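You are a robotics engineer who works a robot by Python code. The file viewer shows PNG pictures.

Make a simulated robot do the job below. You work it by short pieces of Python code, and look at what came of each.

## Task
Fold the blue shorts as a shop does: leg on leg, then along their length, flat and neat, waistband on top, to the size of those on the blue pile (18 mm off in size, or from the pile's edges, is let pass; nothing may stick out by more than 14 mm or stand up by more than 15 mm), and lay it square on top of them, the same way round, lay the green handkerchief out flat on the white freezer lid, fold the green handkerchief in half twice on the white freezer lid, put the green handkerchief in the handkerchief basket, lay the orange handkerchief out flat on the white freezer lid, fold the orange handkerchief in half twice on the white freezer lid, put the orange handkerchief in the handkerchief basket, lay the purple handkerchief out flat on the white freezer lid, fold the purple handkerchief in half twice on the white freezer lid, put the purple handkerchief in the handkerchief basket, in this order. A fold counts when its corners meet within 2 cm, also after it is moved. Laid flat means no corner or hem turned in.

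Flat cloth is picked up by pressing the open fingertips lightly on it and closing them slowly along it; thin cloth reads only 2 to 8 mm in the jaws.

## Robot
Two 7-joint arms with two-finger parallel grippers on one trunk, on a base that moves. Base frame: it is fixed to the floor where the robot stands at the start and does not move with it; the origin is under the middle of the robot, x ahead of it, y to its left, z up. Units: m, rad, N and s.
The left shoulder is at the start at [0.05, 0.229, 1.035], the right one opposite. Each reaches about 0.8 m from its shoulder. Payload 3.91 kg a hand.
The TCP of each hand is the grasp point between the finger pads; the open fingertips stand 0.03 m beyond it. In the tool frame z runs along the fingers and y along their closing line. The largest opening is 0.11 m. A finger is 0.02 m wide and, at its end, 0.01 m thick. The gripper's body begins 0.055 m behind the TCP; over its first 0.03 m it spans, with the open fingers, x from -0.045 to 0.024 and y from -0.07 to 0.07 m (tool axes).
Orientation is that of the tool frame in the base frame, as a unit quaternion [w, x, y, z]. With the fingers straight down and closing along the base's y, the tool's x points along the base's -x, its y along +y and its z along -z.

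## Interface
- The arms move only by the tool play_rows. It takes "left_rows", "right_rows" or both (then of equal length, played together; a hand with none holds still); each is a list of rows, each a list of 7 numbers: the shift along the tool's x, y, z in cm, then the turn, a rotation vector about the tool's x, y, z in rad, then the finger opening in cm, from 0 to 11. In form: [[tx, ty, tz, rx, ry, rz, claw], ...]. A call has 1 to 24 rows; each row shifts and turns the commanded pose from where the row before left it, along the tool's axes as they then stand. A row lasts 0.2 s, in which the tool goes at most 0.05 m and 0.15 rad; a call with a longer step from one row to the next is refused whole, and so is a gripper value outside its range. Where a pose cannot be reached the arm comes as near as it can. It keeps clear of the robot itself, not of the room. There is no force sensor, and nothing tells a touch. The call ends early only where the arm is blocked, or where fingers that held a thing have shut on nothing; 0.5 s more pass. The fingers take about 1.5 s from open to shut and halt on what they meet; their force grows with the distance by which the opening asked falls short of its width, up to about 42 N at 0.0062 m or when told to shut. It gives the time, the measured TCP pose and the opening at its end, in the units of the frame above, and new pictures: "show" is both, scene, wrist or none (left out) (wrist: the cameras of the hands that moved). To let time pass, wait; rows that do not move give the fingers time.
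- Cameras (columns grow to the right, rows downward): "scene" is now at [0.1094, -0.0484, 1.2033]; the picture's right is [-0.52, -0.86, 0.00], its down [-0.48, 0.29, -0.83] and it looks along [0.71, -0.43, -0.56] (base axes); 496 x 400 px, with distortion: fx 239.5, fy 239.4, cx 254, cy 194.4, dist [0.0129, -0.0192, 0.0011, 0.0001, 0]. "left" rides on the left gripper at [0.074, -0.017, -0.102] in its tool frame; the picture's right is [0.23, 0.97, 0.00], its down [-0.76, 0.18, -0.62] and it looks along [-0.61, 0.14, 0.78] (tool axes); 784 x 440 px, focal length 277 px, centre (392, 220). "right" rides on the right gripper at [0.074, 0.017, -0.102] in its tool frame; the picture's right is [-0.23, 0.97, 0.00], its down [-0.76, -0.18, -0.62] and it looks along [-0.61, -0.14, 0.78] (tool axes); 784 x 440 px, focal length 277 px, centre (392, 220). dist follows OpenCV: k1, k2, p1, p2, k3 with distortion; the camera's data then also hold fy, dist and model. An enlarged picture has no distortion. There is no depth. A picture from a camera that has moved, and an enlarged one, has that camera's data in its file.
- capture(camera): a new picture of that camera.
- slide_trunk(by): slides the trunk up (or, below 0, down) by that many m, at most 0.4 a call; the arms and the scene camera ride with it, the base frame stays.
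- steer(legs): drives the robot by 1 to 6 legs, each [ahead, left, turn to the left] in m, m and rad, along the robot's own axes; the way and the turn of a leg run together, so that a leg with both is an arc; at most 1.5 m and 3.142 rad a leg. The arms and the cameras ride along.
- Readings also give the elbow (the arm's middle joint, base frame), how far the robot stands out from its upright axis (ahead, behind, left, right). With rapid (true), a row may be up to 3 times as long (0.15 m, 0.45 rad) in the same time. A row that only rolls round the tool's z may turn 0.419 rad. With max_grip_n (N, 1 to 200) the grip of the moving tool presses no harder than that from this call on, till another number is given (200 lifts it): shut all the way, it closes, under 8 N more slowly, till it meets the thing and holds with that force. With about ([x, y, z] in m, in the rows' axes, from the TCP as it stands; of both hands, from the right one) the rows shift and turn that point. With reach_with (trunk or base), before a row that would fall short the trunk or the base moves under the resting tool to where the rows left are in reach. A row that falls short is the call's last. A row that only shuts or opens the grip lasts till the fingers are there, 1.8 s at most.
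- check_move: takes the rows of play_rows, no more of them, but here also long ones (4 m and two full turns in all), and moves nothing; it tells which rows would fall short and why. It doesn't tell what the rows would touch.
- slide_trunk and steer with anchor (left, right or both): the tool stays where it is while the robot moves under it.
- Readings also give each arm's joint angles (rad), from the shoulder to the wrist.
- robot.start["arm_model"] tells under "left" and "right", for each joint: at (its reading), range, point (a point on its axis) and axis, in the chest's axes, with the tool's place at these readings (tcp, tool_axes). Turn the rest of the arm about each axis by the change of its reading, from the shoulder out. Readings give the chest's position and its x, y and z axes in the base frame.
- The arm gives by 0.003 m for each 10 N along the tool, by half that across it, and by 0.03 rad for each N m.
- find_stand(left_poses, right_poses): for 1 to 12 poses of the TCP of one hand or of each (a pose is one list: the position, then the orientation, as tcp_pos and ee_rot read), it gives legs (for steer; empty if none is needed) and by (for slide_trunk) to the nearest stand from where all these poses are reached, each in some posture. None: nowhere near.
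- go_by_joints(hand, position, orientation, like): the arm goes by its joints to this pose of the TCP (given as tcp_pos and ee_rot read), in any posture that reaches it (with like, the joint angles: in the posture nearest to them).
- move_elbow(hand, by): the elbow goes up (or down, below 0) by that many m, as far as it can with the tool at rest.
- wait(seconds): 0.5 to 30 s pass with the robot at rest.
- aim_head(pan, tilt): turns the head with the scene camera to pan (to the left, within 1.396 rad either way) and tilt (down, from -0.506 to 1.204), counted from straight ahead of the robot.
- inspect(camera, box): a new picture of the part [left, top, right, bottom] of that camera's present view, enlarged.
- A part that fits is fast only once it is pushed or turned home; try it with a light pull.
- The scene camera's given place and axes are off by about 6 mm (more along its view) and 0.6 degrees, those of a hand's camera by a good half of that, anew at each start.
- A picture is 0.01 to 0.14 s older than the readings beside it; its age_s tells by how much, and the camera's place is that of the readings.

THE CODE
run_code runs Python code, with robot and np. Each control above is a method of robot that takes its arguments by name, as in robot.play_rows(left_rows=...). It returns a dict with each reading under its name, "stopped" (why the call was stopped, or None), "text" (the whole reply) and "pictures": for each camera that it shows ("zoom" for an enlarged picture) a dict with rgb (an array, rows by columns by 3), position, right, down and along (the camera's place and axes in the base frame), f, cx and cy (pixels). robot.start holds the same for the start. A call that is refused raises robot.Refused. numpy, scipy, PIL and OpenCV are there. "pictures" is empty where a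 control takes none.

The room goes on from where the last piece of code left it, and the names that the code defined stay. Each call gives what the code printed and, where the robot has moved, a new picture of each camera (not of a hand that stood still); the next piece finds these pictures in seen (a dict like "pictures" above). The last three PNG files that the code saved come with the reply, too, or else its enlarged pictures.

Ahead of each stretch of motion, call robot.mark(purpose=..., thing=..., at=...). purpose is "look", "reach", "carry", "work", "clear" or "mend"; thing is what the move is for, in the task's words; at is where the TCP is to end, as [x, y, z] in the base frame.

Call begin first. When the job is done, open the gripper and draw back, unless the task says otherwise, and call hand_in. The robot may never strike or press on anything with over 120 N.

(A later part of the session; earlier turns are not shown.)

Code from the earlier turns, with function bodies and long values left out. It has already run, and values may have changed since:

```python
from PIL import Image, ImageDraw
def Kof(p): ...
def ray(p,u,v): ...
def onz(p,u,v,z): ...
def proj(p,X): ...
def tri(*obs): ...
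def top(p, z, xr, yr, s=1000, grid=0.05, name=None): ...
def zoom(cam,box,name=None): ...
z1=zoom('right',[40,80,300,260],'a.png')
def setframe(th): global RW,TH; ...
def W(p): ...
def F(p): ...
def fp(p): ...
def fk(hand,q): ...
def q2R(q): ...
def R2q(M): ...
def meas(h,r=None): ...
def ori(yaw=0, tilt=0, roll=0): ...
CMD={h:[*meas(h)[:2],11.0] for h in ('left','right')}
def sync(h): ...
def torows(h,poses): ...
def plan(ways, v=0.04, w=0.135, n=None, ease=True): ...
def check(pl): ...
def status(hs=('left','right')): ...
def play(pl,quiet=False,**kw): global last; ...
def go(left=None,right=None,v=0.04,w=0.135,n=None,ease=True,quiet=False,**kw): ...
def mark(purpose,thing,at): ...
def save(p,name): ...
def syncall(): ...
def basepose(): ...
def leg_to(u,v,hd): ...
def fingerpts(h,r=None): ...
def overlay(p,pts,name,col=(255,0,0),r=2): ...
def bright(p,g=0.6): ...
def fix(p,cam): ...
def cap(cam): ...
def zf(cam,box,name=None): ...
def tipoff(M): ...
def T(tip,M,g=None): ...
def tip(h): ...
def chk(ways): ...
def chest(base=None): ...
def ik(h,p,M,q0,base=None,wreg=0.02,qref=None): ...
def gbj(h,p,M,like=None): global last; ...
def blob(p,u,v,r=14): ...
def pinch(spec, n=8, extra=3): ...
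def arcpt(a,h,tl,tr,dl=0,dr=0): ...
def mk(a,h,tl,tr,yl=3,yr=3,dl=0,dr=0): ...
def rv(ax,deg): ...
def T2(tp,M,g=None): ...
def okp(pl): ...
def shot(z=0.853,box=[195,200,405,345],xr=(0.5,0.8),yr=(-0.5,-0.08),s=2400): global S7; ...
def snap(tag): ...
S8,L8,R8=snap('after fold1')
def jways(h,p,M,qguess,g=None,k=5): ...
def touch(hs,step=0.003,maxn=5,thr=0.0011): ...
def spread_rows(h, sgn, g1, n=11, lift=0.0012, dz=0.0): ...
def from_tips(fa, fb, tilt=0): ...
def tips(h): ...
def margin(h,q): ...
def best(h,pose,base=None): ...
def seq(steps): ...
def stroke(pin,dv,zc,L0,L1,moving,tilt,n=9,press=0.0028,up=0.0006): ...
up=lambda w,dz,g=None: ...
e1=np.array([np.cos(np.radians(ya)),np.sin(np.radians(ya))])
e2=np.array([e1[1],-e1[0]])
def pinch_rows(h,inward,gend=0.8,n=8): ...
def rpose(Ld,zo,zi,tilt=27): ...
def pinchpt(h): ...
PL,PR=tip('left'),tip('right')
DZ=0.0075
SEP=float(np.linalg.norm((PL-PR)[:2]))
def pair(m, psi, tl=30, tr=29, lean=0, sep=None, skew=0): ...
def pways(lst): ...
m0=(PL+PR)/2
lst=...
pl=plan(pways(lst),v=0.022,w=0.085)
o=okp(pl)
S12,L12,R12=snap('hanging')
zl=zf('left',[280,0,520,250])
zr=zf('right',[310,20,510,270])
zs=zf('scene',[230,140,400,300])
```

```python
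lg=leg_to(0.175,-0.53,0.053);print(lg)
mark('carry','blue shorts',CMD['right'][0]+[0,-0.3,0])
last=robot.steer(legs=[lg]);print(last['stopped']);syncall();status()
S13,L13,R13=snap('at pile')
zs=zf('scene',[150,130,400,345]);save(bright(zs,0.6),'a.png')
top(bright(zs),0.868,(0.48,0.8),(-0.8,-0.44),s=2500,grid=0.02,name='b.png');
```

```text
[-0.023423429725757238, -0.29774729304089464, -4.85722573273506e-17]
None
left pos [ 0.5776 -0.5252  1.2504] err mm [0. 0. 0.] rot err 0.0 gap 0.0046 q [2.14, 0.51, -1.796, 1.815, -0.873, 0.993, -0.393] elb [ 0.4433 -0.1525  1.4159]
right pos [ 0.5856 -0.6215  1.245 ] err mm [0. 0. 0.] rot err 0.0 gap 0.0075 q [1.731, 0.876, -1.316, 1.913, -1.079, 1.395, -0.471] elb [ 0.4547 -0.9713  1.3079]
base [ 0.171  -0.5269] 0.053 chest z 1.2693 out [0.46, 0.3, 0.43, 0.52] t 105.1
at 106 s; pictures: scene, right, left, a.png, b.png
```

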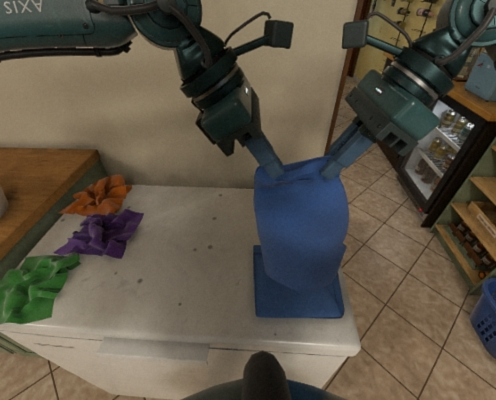

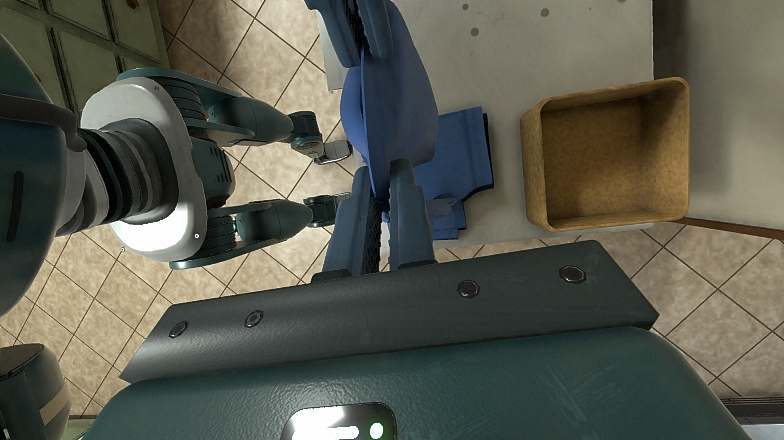

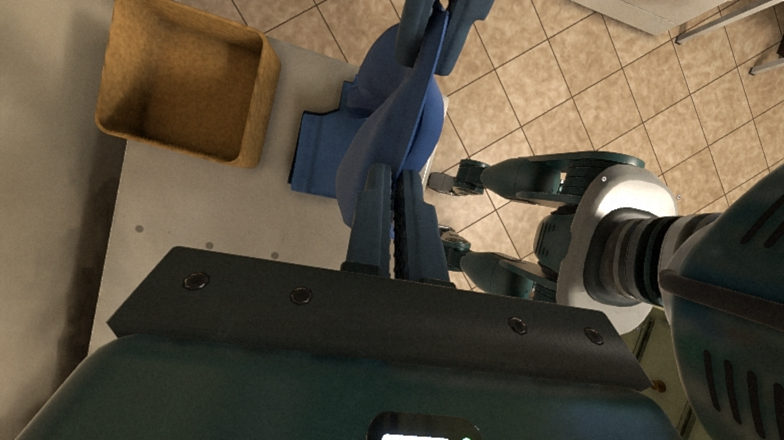

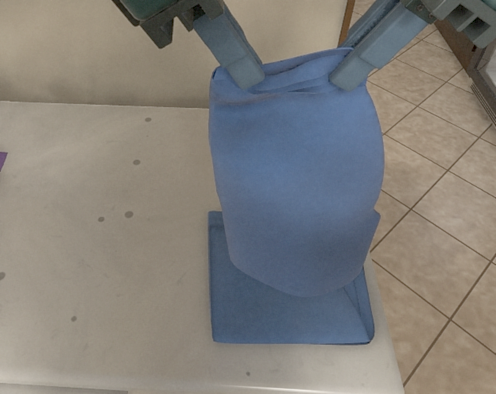

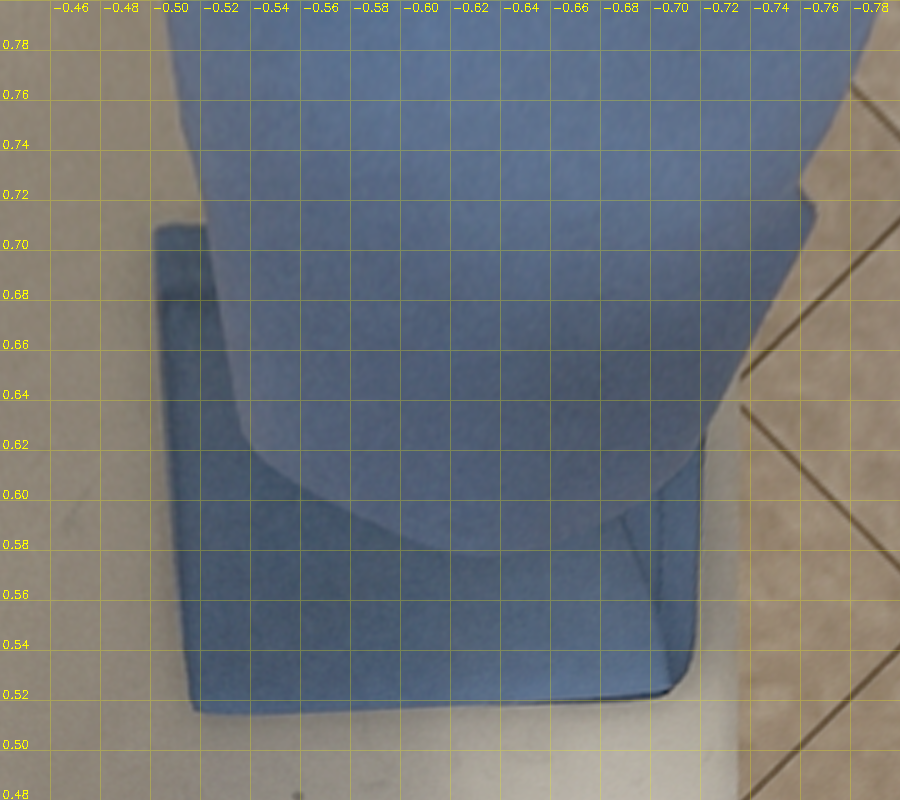

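```python
zr=zf('right',[400,90,520,250]);zl=zf('left',[270,10,420,220]);save(bright(zr,0.5),'a.png');save(bright(zl,0.5),'b.png')
for z in (0.91,0.95,1.0): print(z,onz(R12,457,195,z),onz(L12,346,113,z+0.007),onz(L12,346,90,z+0.007))
# pile corners: start picture of the right camera against the present ones
z1f=fix(fp(z1),'right')
print('pile far-left',tri((R13,483,107),(R8,648,190)),tri((R13,483,107),(S13,254,245),(S8,363,252)))
print('pile near-left',tri((S13,256,317),(S8,395,327)),tri((z1f,457,103),(S13,256,317)))
print('pile near-right',tri((z1f,132,84),(S13,342,317)))
print('pile waist right',tri((z1f,389,341),(R13,492,184)))
```

```text
0.91 [ 0.6608 -0.3366  0.91  ] [ 0.6481 -0.3416  0.917 ] [ 0.656  -0.3752  0.917 ]
0.95 [ 0.6569 -0.3345  0.95  ] [ 0.6442 -0.3324  0.957 ] [ 0.6515 -0.363   0.957 ]
1.0 [ 0.652  -0.3319  1.    ] [ 0.6394 -0.3208  1.007 ] [ 0.6458 -0.3478  1.007 ]
pile far-left (array([ 0.715 , -0.499 ,  0.8633]), [0.0024, 0.0024]) (array([ 0.7097, -0.5026,  0.871 ]), [0.0058, 0.0025, 0.0036])
pile near-left (array([ 0.5135, -0.5174,  0.8717]), [0.0011, 0.0011]) (array([ 0.5197, -0.5172,  0.8619]), [0.0032, 0.0032])
pile near-right (array([ 0.5295, -0.7114,  0.8609]), [0.0032, 0.0032])
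pile waist right (array([ 0.718 , -0.627 ,  0.8682]), [0.0011, 0.0011])
at 106 s; pictures: a.png, b.png
```

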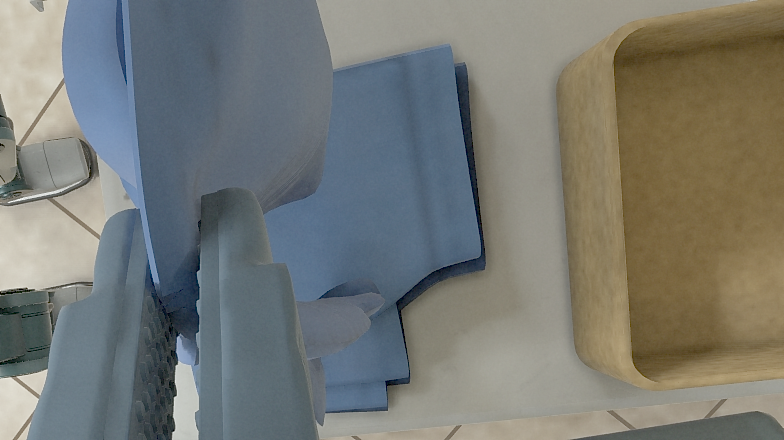

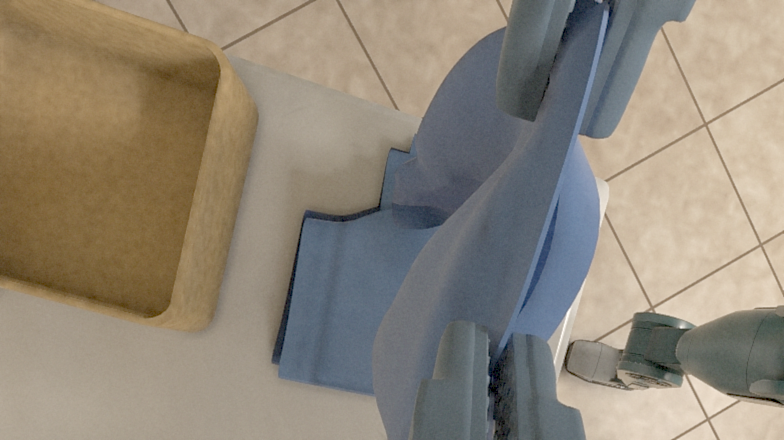

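```python
def pair2(m,psi=93.5,al=0,lean=0,sep=None,t0=32,twl=0,twr=0):
    sep=sep or SEP;c,s=np.cos(np.radians(psi)),np.sin(np.radians(psi));e=np.array([c,s,0]);Rl=rv(e,lean) if lean else np.eye(3)
    d=e*np.cos(np.radians(al))+np.array([0,0,np.sin(np.radians(al))]);m=np.array(m,float)
    return {'left':T(m+d*sep/2+[0,0,DZ],Rl@ori(psi-180+twl,t0-al),0),'right':T(m-d*sep/2,Rl@ori(psi+twr,t0+al),0)}
m1=(tip('left')+tip('right'))/2;print(m1)
pl=plan(pways([pair2((0.62,-0.595,1.222),al=12)]),v=0.008,w=0.04);print(okp(pl),len(pl['left']))
def views(sb=[150,130,400,345],rb=[330,60,530,260],lb=[260,0,480,240],g=0.55):
    save(bright(zf('scene',sb),g),'a.png');save(bright(zf('right',rb),g),'b.png');save(bright(zf('left',lb),g),'c.png')
mark('carry','blue shorts',pl['right'][-1][0]);play(pl);views()
```

```text
[ 0.5815 -0.5735  1.2175]
ok 7
left pos [ 0.6171 -0.554   1.27  ] err mm [-0.4 -0.6  0.8] rot err 0.004 gap 0.0046 q [2.169, 0.248, -1.805, 1.47, -0.843, 1.25, -0.433] elb [ 0.4633 -0.2289  1.4378]
right pos [ 0.6232 -0.6497  1.2417] err mm [-0.2 -0.5  0.3] rot err 0.004 gap 0.0075 q [1.593, 0.965, -1.25, 1.794, -0.979, 1.311, -0.716] elb [ 0.4379 -0.9899  1.2801]
base [ 0.171  -0.5272] 0.053 chest z 1.2693 out [0.5, 0.3, 0.35, 0.54] t 108.2
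at 109 s; pictures: scene, right, left, a.png, b.png, c.png
```

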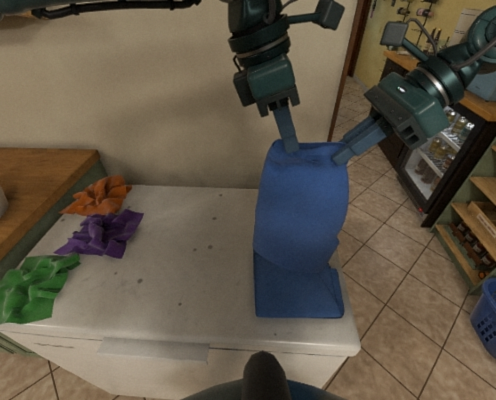

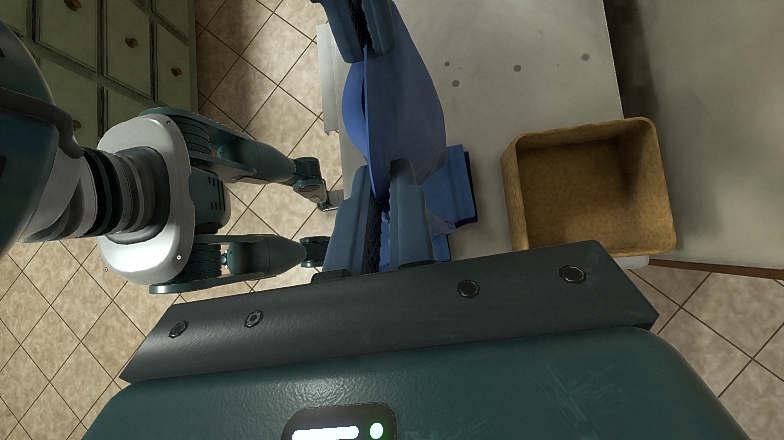

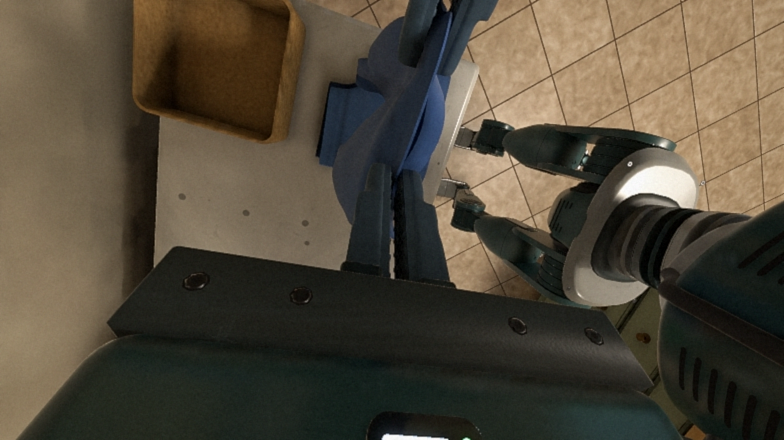

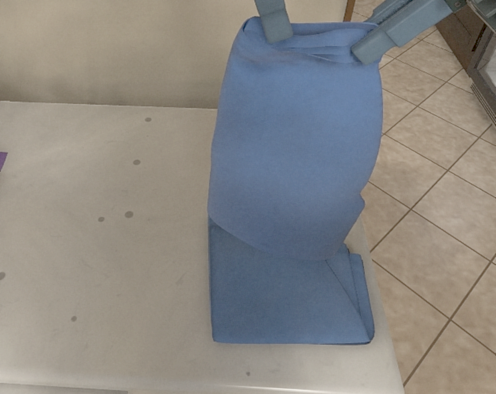

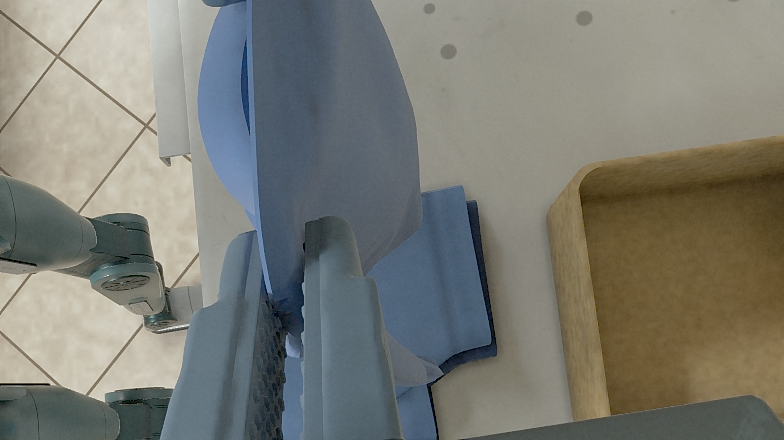

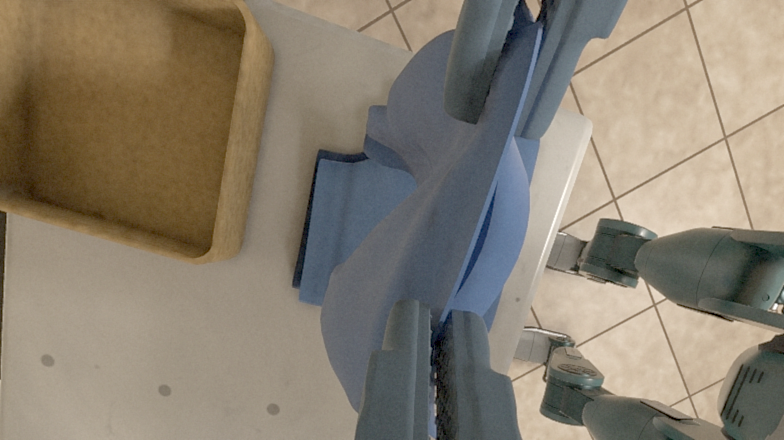

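```python
lst=[pair2((0.675,-0.578,1.205),al=5),pair2((0.698,-0.572,1.175),al=0),pair2((0.672,-0.573,1.150)),pair2((0.625,-0.576,1.120),lean=-3),pair2((0.575,-0.578,1.080),lean=-6)]
print(lst[-1]['right'][1][:,2])
```

```text
[ 0.0561  0.5343 -0.8434]
at 109 s; pictures: none, as the robot has not moved
```

```python
pl=plan(pways(lst),v=0.014,w=0.05);o=okp(pl);print(o,len(pl['left']))
if o=='ok':
    mark('work','blue shorts',pl['right'][-1][0]);play(pl);views(sb=[190,180,400,345],rb=[330,100,600,270],lb=[200,20,480,240])
```

```text
ok 19
left pos [ 0.5683 -0.53    1.1175] err mm [-0.5 -0.7 -0. ] rot err 0.008 gap 0.0046 q [2.049, 0.457, -2.068, 2.016, -1.26, 0.593, -0.208] elb [ 0.4641 -0.1642  1.3922]
right pos [ 0.5747 -0.6273  1.1106] err mm [-0.2 -0.2  0.6] rot err 0.004 gap 0.0075 q [1.466, 1.002, -1.443, 2.128, -1.419, 1.094, -0.525] elb [ 0.4298 -0.9971  1.253 ]
base [ 0.171  -0.5272] 0.053 chest z 1.269 out [0.45, 0.3, 0.42, 0.54] t 113.8
at 114 s; pictures: scene, right, left, a.png, b.png, c.png
```

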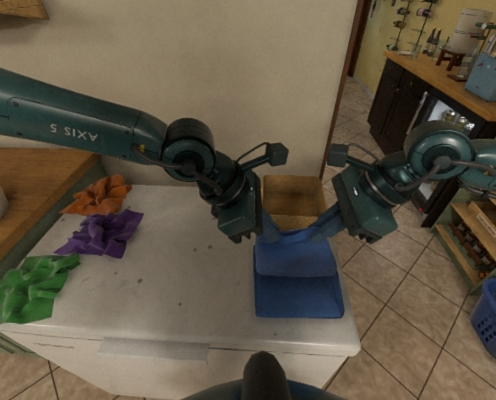

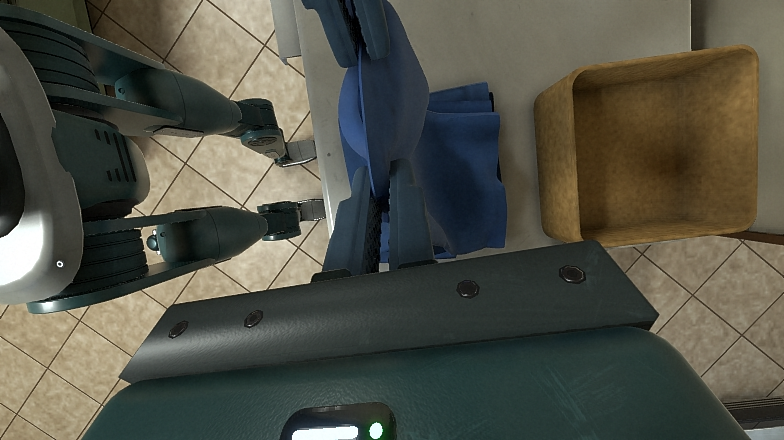

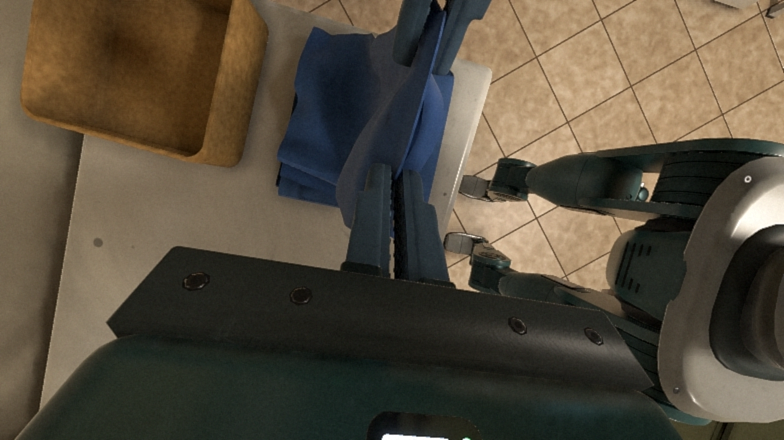

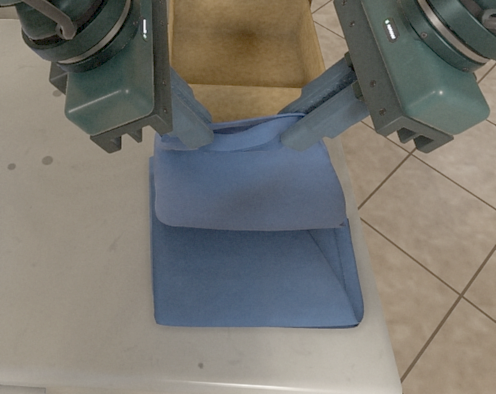

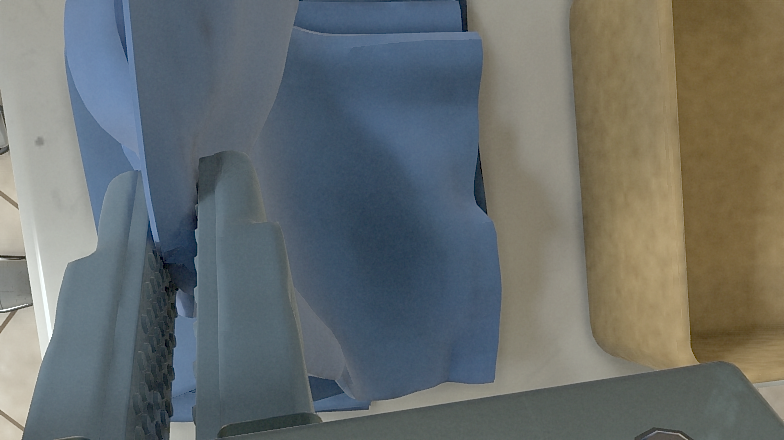

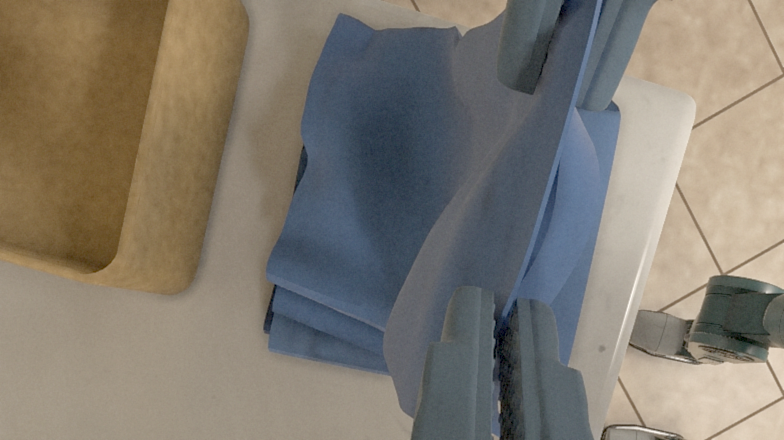

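```python
def tv3(z=0.872,xr=(0.48,0.78),yr=(-0.76,-0.46),s=1900,rb=[300,60,600,270],lb=[220,0,480,240],sb=[230,200,380,335],name='a.png',g=0.5):
    ims=[top(bright(zf('left',lb),g),z+0.004,xr,yr,s=s,grid=0.02),top(bright(zf('right',rb),g),z-0.003,xr,yr,s=s,grid=0.02)]
    Image.fromarray(np.hstack(ims)).save(name)
    top(bright(zf('scene',sb),g),z,xr,yr,s=2600,grid=0.02,name='b.png')
snap('half laid');tv3()
```

```text
at 114 s; pictures: a.png, b.png
```

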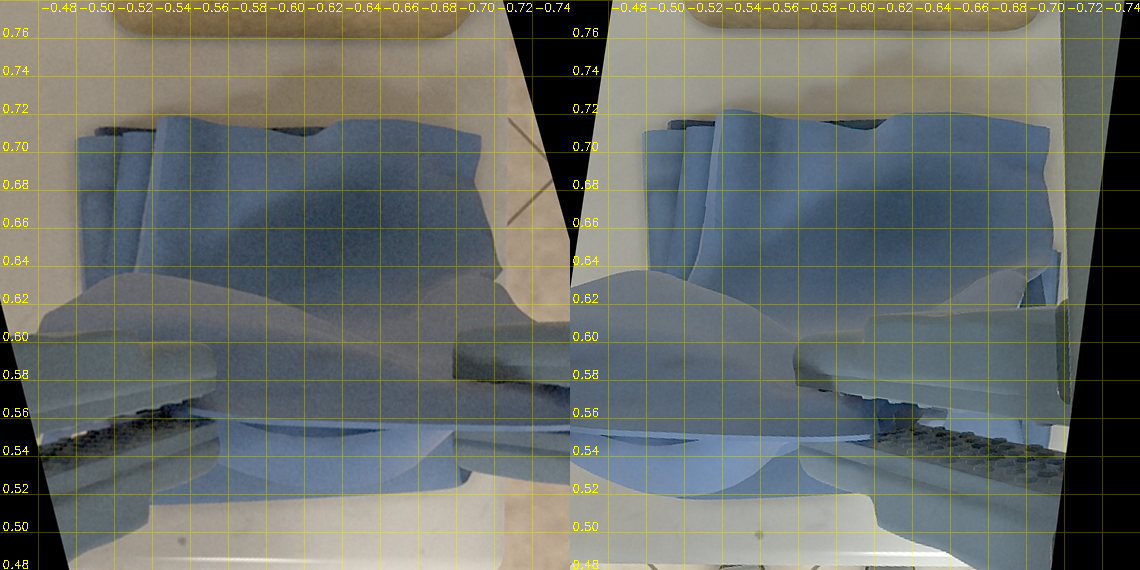

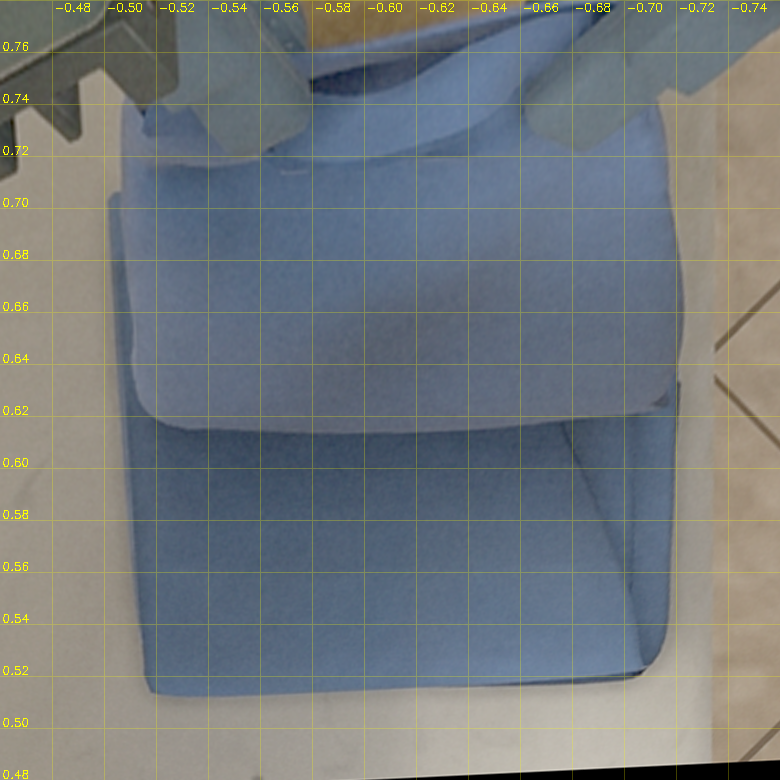

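```python
lst=[pair2((0.505,-0.578,1.078),lean=-3)]
pl=plan(pways(lst),v=0.01,w=0.05);o=okp(pl);print(o,len(pl['left']))
if o=='ok':
    mark('work','blue shorts',pl['right'][-1][0]);play(pl);tv3(rb=[300,60,620,270],lb=[180,0,480,240])
```

```text
ok 7
left pos [ 0.5002 -0.5291  1.1157] err mm [-0.2  0.1  0. ] rot err 0.004 gap 0.0046 q [2.149, 0.457, -2.119, 2.236, -1.384, 0.504, 0.054] elb [ 0.4504 -0.1649  1.4168]
right pos [ 0.5064 -0.6281  1.1082] err mm [-0. -1.  0.] rot err 0.001 gap 0.0075 q [1.478, 1.091, -1.471, 2.353, -1.442, 1.07, -0.374] elb [ 0.4078 -1.0132  1.2569]
base [ 0.171  -0.5272] 0.053 chest z 1.2694 out [0.38, 0.3, 0.42, 0.55] t 115.9
at 116 s; pictures: scene, right, left, a.png, b.png
```

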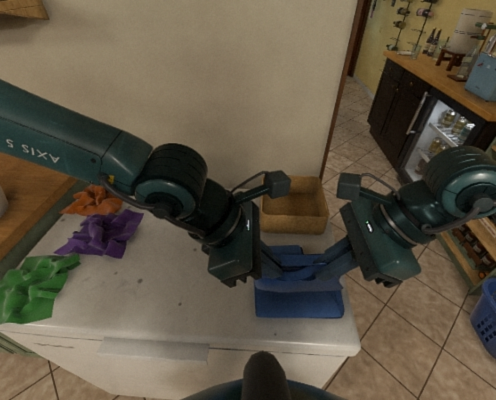

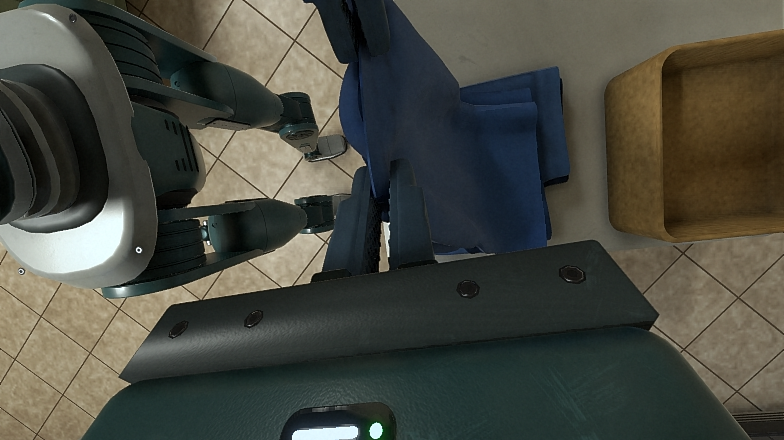

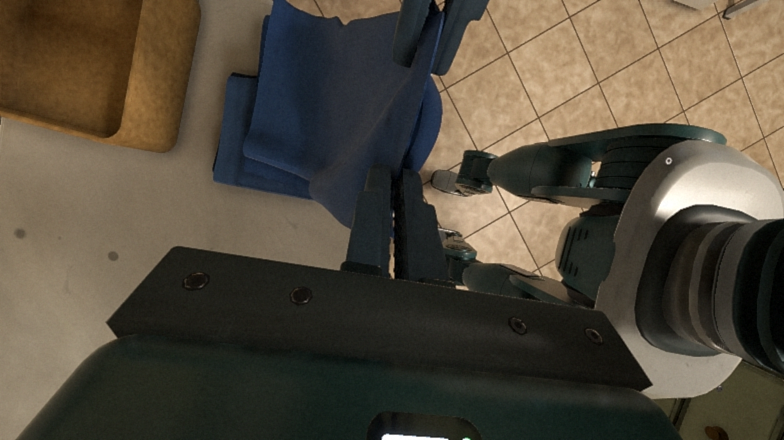

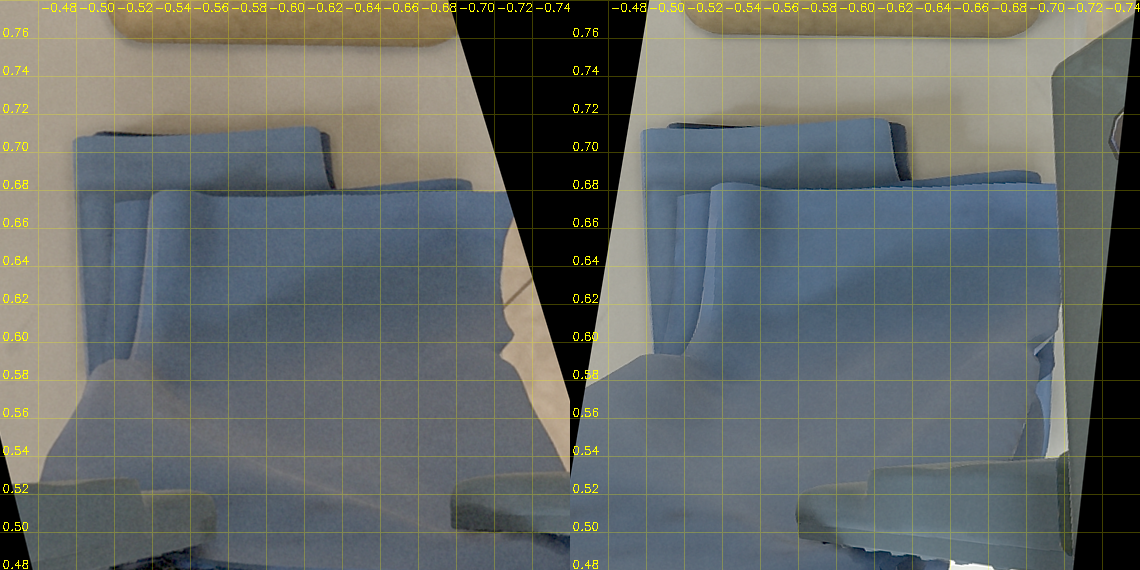

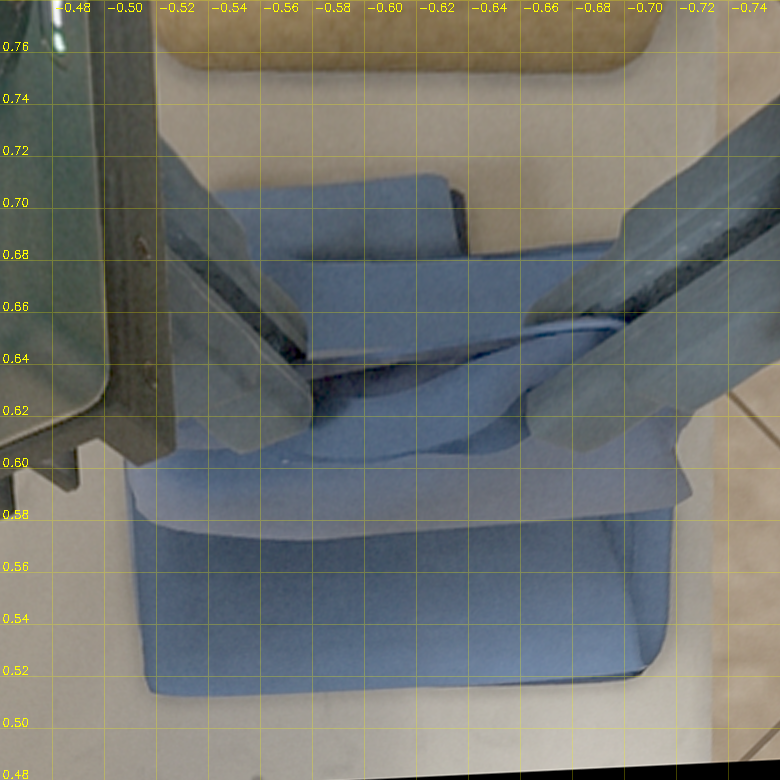

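```python
lst=[pair2((0.487,-0.572,1.076),lean=-2),pair2((0.484,-0.574,1.05),lean=-1),pair2((0.484,-0.577,1.02),lean=0)]
pl=plan(pways(lst),v=0.01,w=0.05);o=okp(pl);print(o,len(pl['left']))
if o=='ok':
    mark('work','blue shorts',pl['right'][-1][0]);play(pl);tv3(rb=[330,20,680,270],lb=[130,0,480,240])
    save(bright(zf('left',[160,100,360,220]),0.5),'c.png')
```

```text
ok 8
left pos [ 0.4808 -0.5285  1.0581] err mm [-0.3 -0.5  0.4] rot err 0.006 gap 0.0046 q [2.054, 0.384, -2.238, 2.258, -1.674, 0.391, 0.286] elb [ 0.4718 -0.1835  1.3951]
right pos [ 0.4867 -0.627   1.0505] err mm [-0.3 -1.   0.3] rot err 0.005 gap 0.0075 q [1.339, 1.093, -1.557, 2.374, -1.6, 0.984, -0.358] elb [ 0.4036 -1.0135  1.2328]
base [ 0.171  -0.5272] 0.053 chest z 1.2693 out [0.38, 0.3, 0.4, 0.55] t 118.3
at 118 s; pictures: scene, right, left, a.png, b.png, c.png
```

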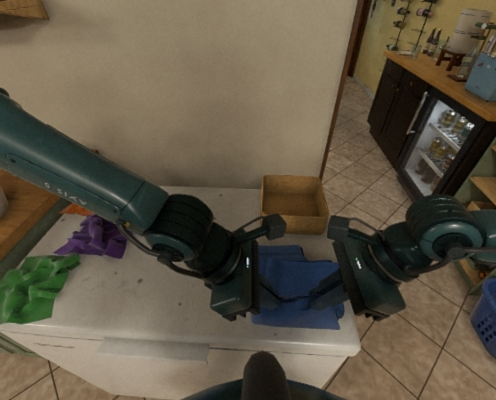

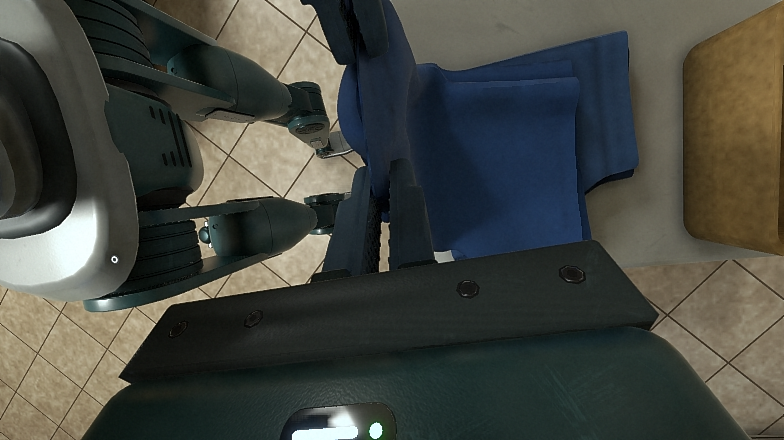

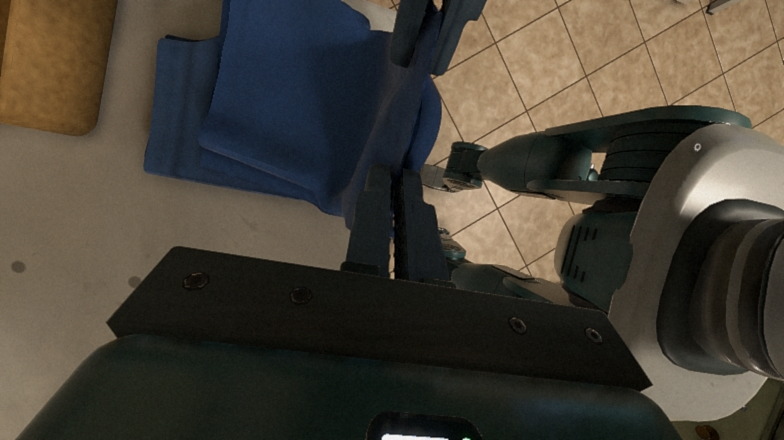

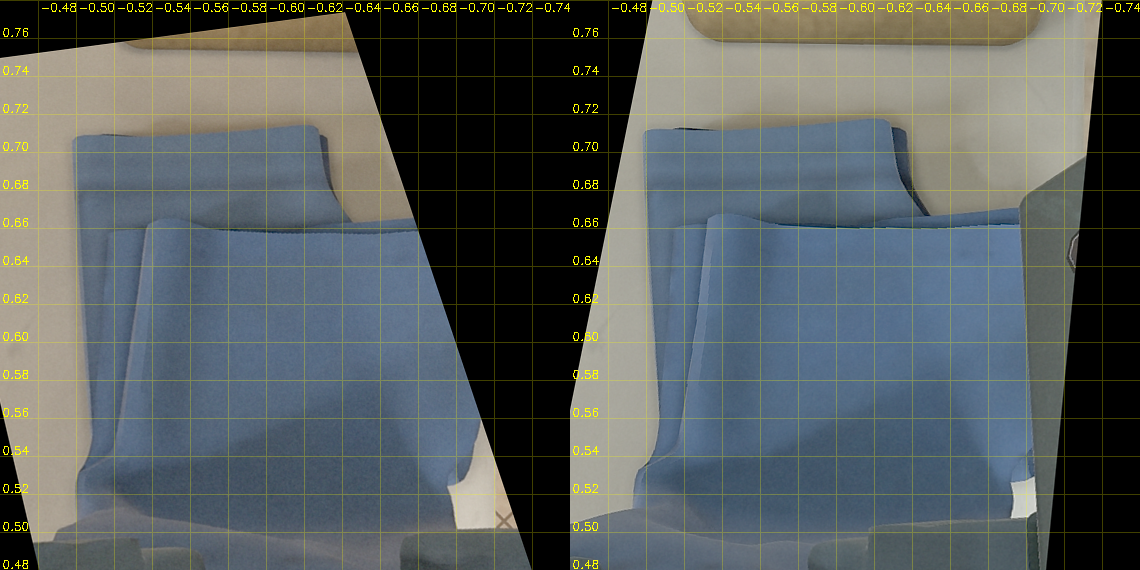

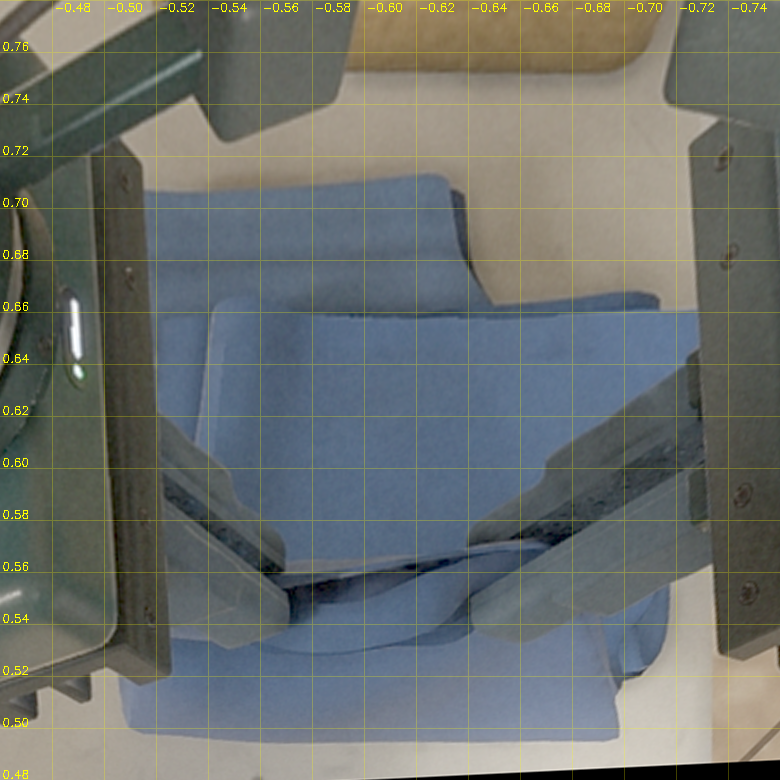

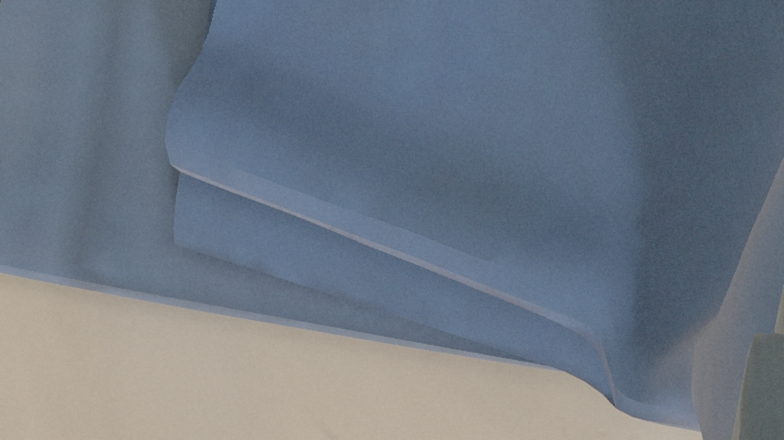

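```python
lst=[pair2((0.497,-0.586,1.026),lean=0),pair2((0.535,-0.585,1.016),lean=3),pair2((0.585,-0.579,0.972),lean=8),pair2((0.635,-0.573,0.922),lean=13)]
pl=plan(pways(lst),v=0.014,w=0.05);o=okp(pl);print(o,len(pl['left']))
if o=='ok':
    mark('work','blue shorts',pl['right'][-1][0]);play(pl);tv3(z=0.88,rb=[100,0,600,300],lb=[200,0,700,300])
    save(bright(zf('scene',[230,220,380,335]),0.5),'c.png')
```

```text
ok 15
left pos [ 0.6388 -0.5245  0.9587] err mm [-0.  -0.9 -0.2] rot err 0.004 gap 0.0046 q [1.484, 0.332, -1.946, 1.37, -0.965, 0.836, -0.785] elb [ 0.5055 -0.2005  1.2361]
right pos [ 0.6445 -0.6216  0.9517] err mm [-0.3 -0.   0.3] rot err 0.005 gap 0.0078 q [1.215, 0.688, -1.546, 1.457, -1.223, 1.136, -0.925] elb [ 0.4801 -0.9255  1.1821]
base [ 0.171  -0.5272] 0.053 chest z 1.269 out [0.56, 0.3, 0.38, 0.47] t 121.8
at 122 s; pictures: scene, right, left, a.png, b.png, c.png
```

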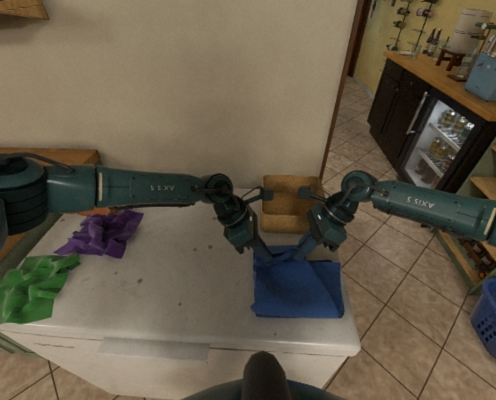

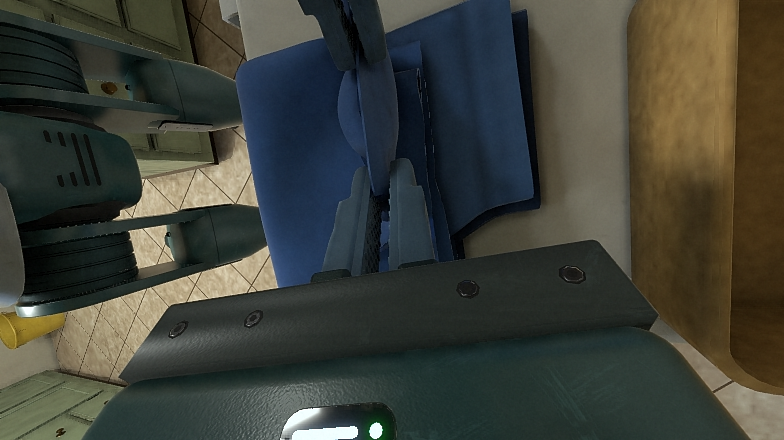

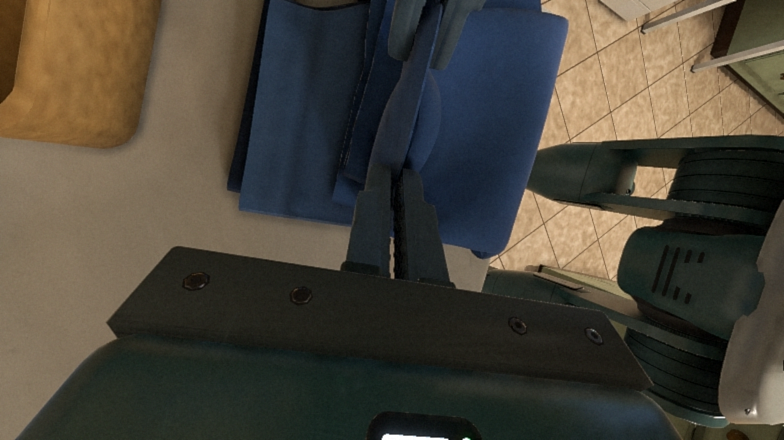

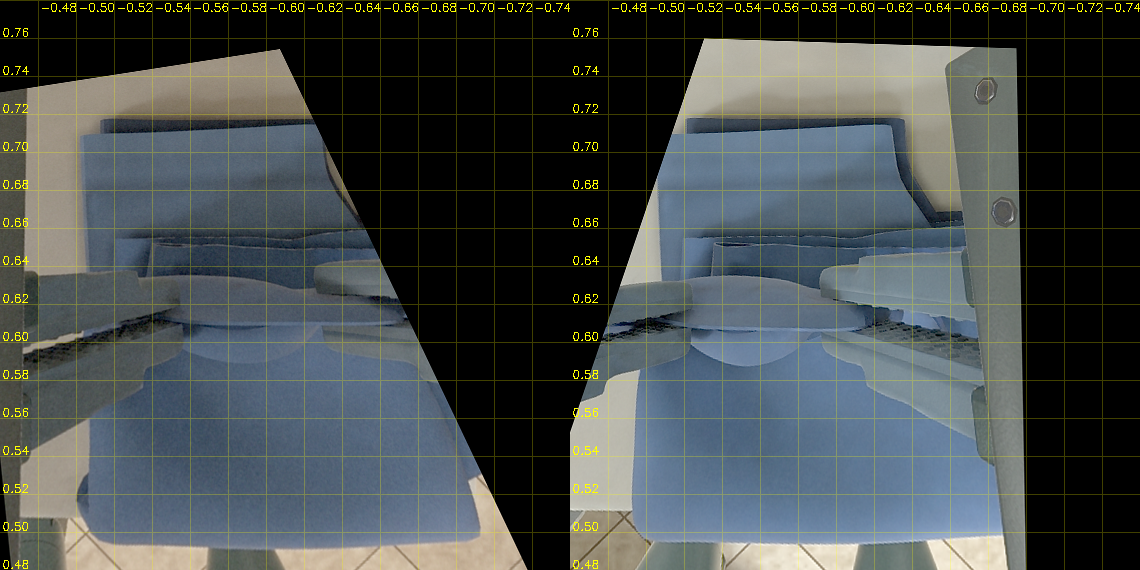

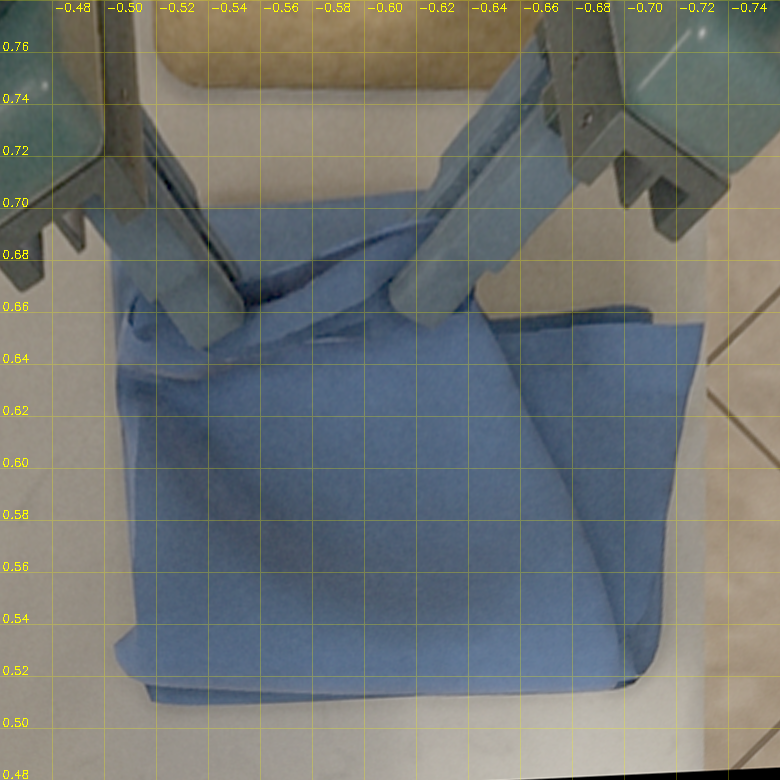

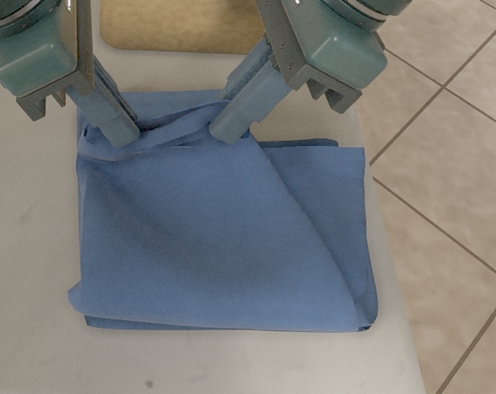

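```python
lst=[pair2((0.650,-0.571,0.903),lean=17),pair2((0.660,-0.570,0.890),lean=19)]
pl=plan(pways(lst),v=0.008,w=0.05);o=okp(pl);print(o,len(pl['left']))
if o=='ok':
    mark('work','blue shorts',pl['right'][-1][0]);play(pl)
    zs=zf('scene',[230,220,380,335]);save(bright(zs,0.5),'c.png');top(bright(zs,0.5),0.88,(0.48,0.78),(-0.76,-0.46),s=2600,grid=0.02,name='b.png')
```

```text
ok 6
left pos [ 0.6671 -0.521   0.9278] err mm [ 0.3 -0.5  1.7] rot err 0.006 gap 0.0046 q [1.358, 0.225, -1.878, 1.04, -0.86, 1.019, -0.956] elb [ 0.507  -0.2328  1.1991]
right pos [ 0.6717 -0.6178  0.919 ] err mm [-1.2  0.6  0.4] rot err 0.005 gap 0.0078 q [1.175, 0.525, -1.538, 1.134, -1.145, 1.253, -1.059] elb [ 0.4975 -0.8814  1.162 ]
base [ 0.171  -0.5272] 0.053 chest z 1.2691 out [0.6, 0.3, 0.35, 0.43] t 123.5
at 123 s; pictures: scene, right, left, c.png, b.png
```

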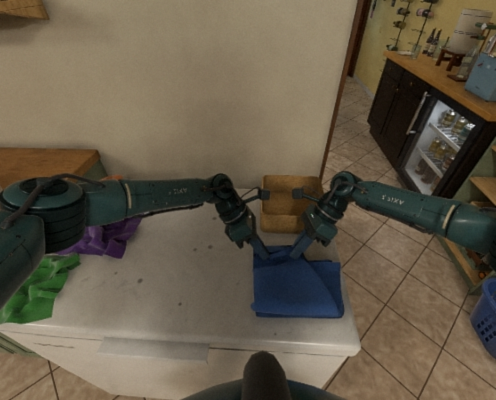

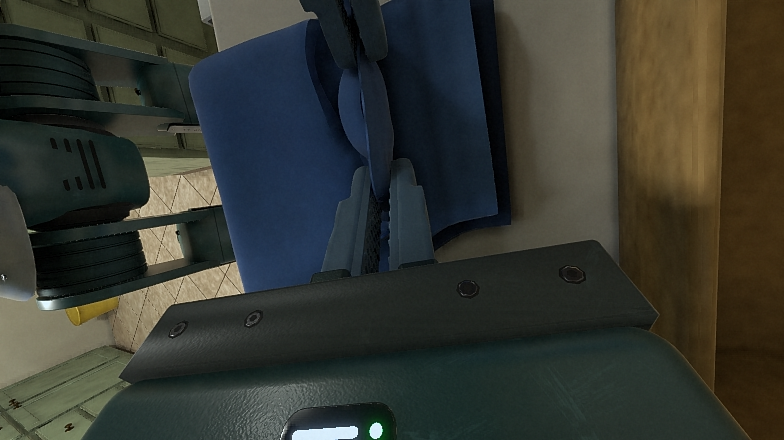

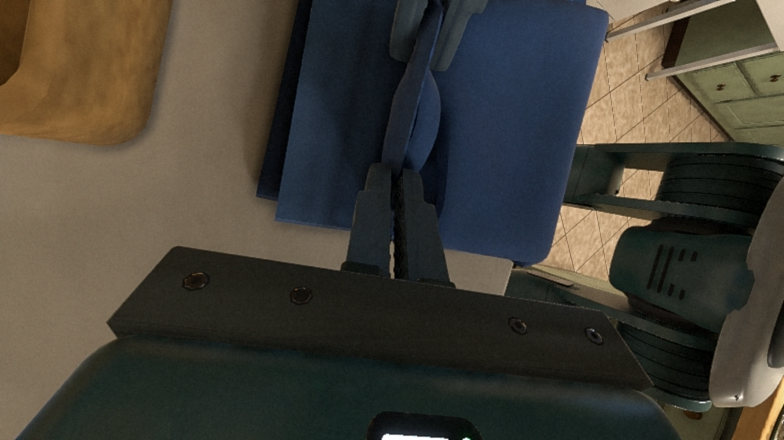

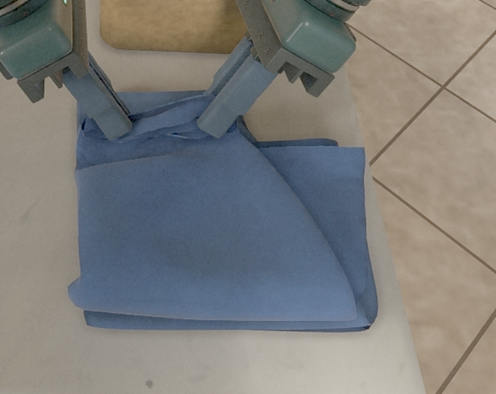

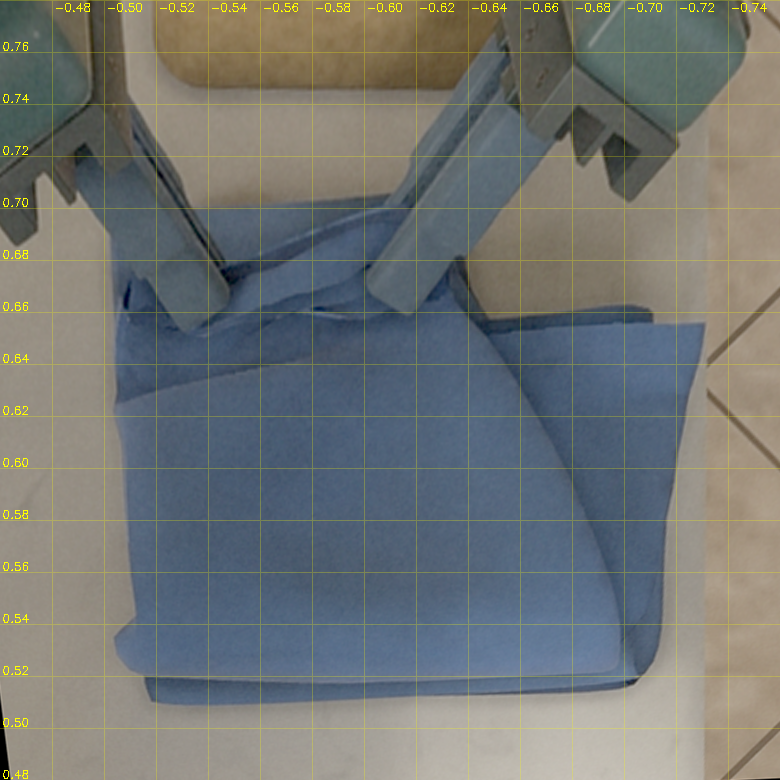

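```python
def withg(d,g): return {h:(d[h][0],d[h][1],g) for h in d}
a1=withg(pair2((0.668,-0.570,0.892),lean=13),2.2);a2=withg(pair2((0.690,-0.569,0.892),lean=6),2.4);a3=withg(pair2((0.718,-0.567,0.892),lean=0),2.4)
a4=withg(pair2((0.715,-0.567,0.93),lean=0,sep=0.11),2.4);a5=withg(pair2((0.69,-0.567,1.0),lean=0,sep=0.22),2.4)
pl=seq([(pways([a1]),dict(n=3,ease=False)),(pways([a2,a3]),dict(v=0.009,w=0.05,ease=False)),(pways([a4,a5]),dict(v=0.025))]);o=okp(pl);print(o,len(pl['left']))
def pileshot(z=0.88):
    zs=zf('scene',[230,220,380,335]);save(bright(zs,0.5),'c.png');top(bright(zs,0.5),z,(0.48,0.78),(-0.76,-0.46),s=2600,grid=0.02,name='b.png')
if o=='ok':
    mark('clear','blue shorts',pl['right'][-1][0]);play(pl);pileshot()
```

```text
ok 15
right pos [ 0.6968 -0.6855  1.0307] err mm [-0.4 -0.4  0.5] rot err 0.005 gap 0.0249 q [1.347, 0.84, -1.487, 1.487, -1.229, 1.166, -1.063] elb [ 0.4612 -0.9627  1.2228]
left pos [ 0.6824 -0.4494  1.0379] err mm [-0.3 -0.5  0.2] rot err 0.003 gap 0.0246 q [1.667, 0.541, -1.941, 1.504, -1.033, 0.841, -0.848] elb [ 0.479  -0.1408  1.2889]
base [ 0.171  -0.5272] 0.053 chest z 1.2705 out [0.57, 0.3, 0.44, 0.51] t 126.9
at 127 s; pictures: scene, right, left, c.png, b.png
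```

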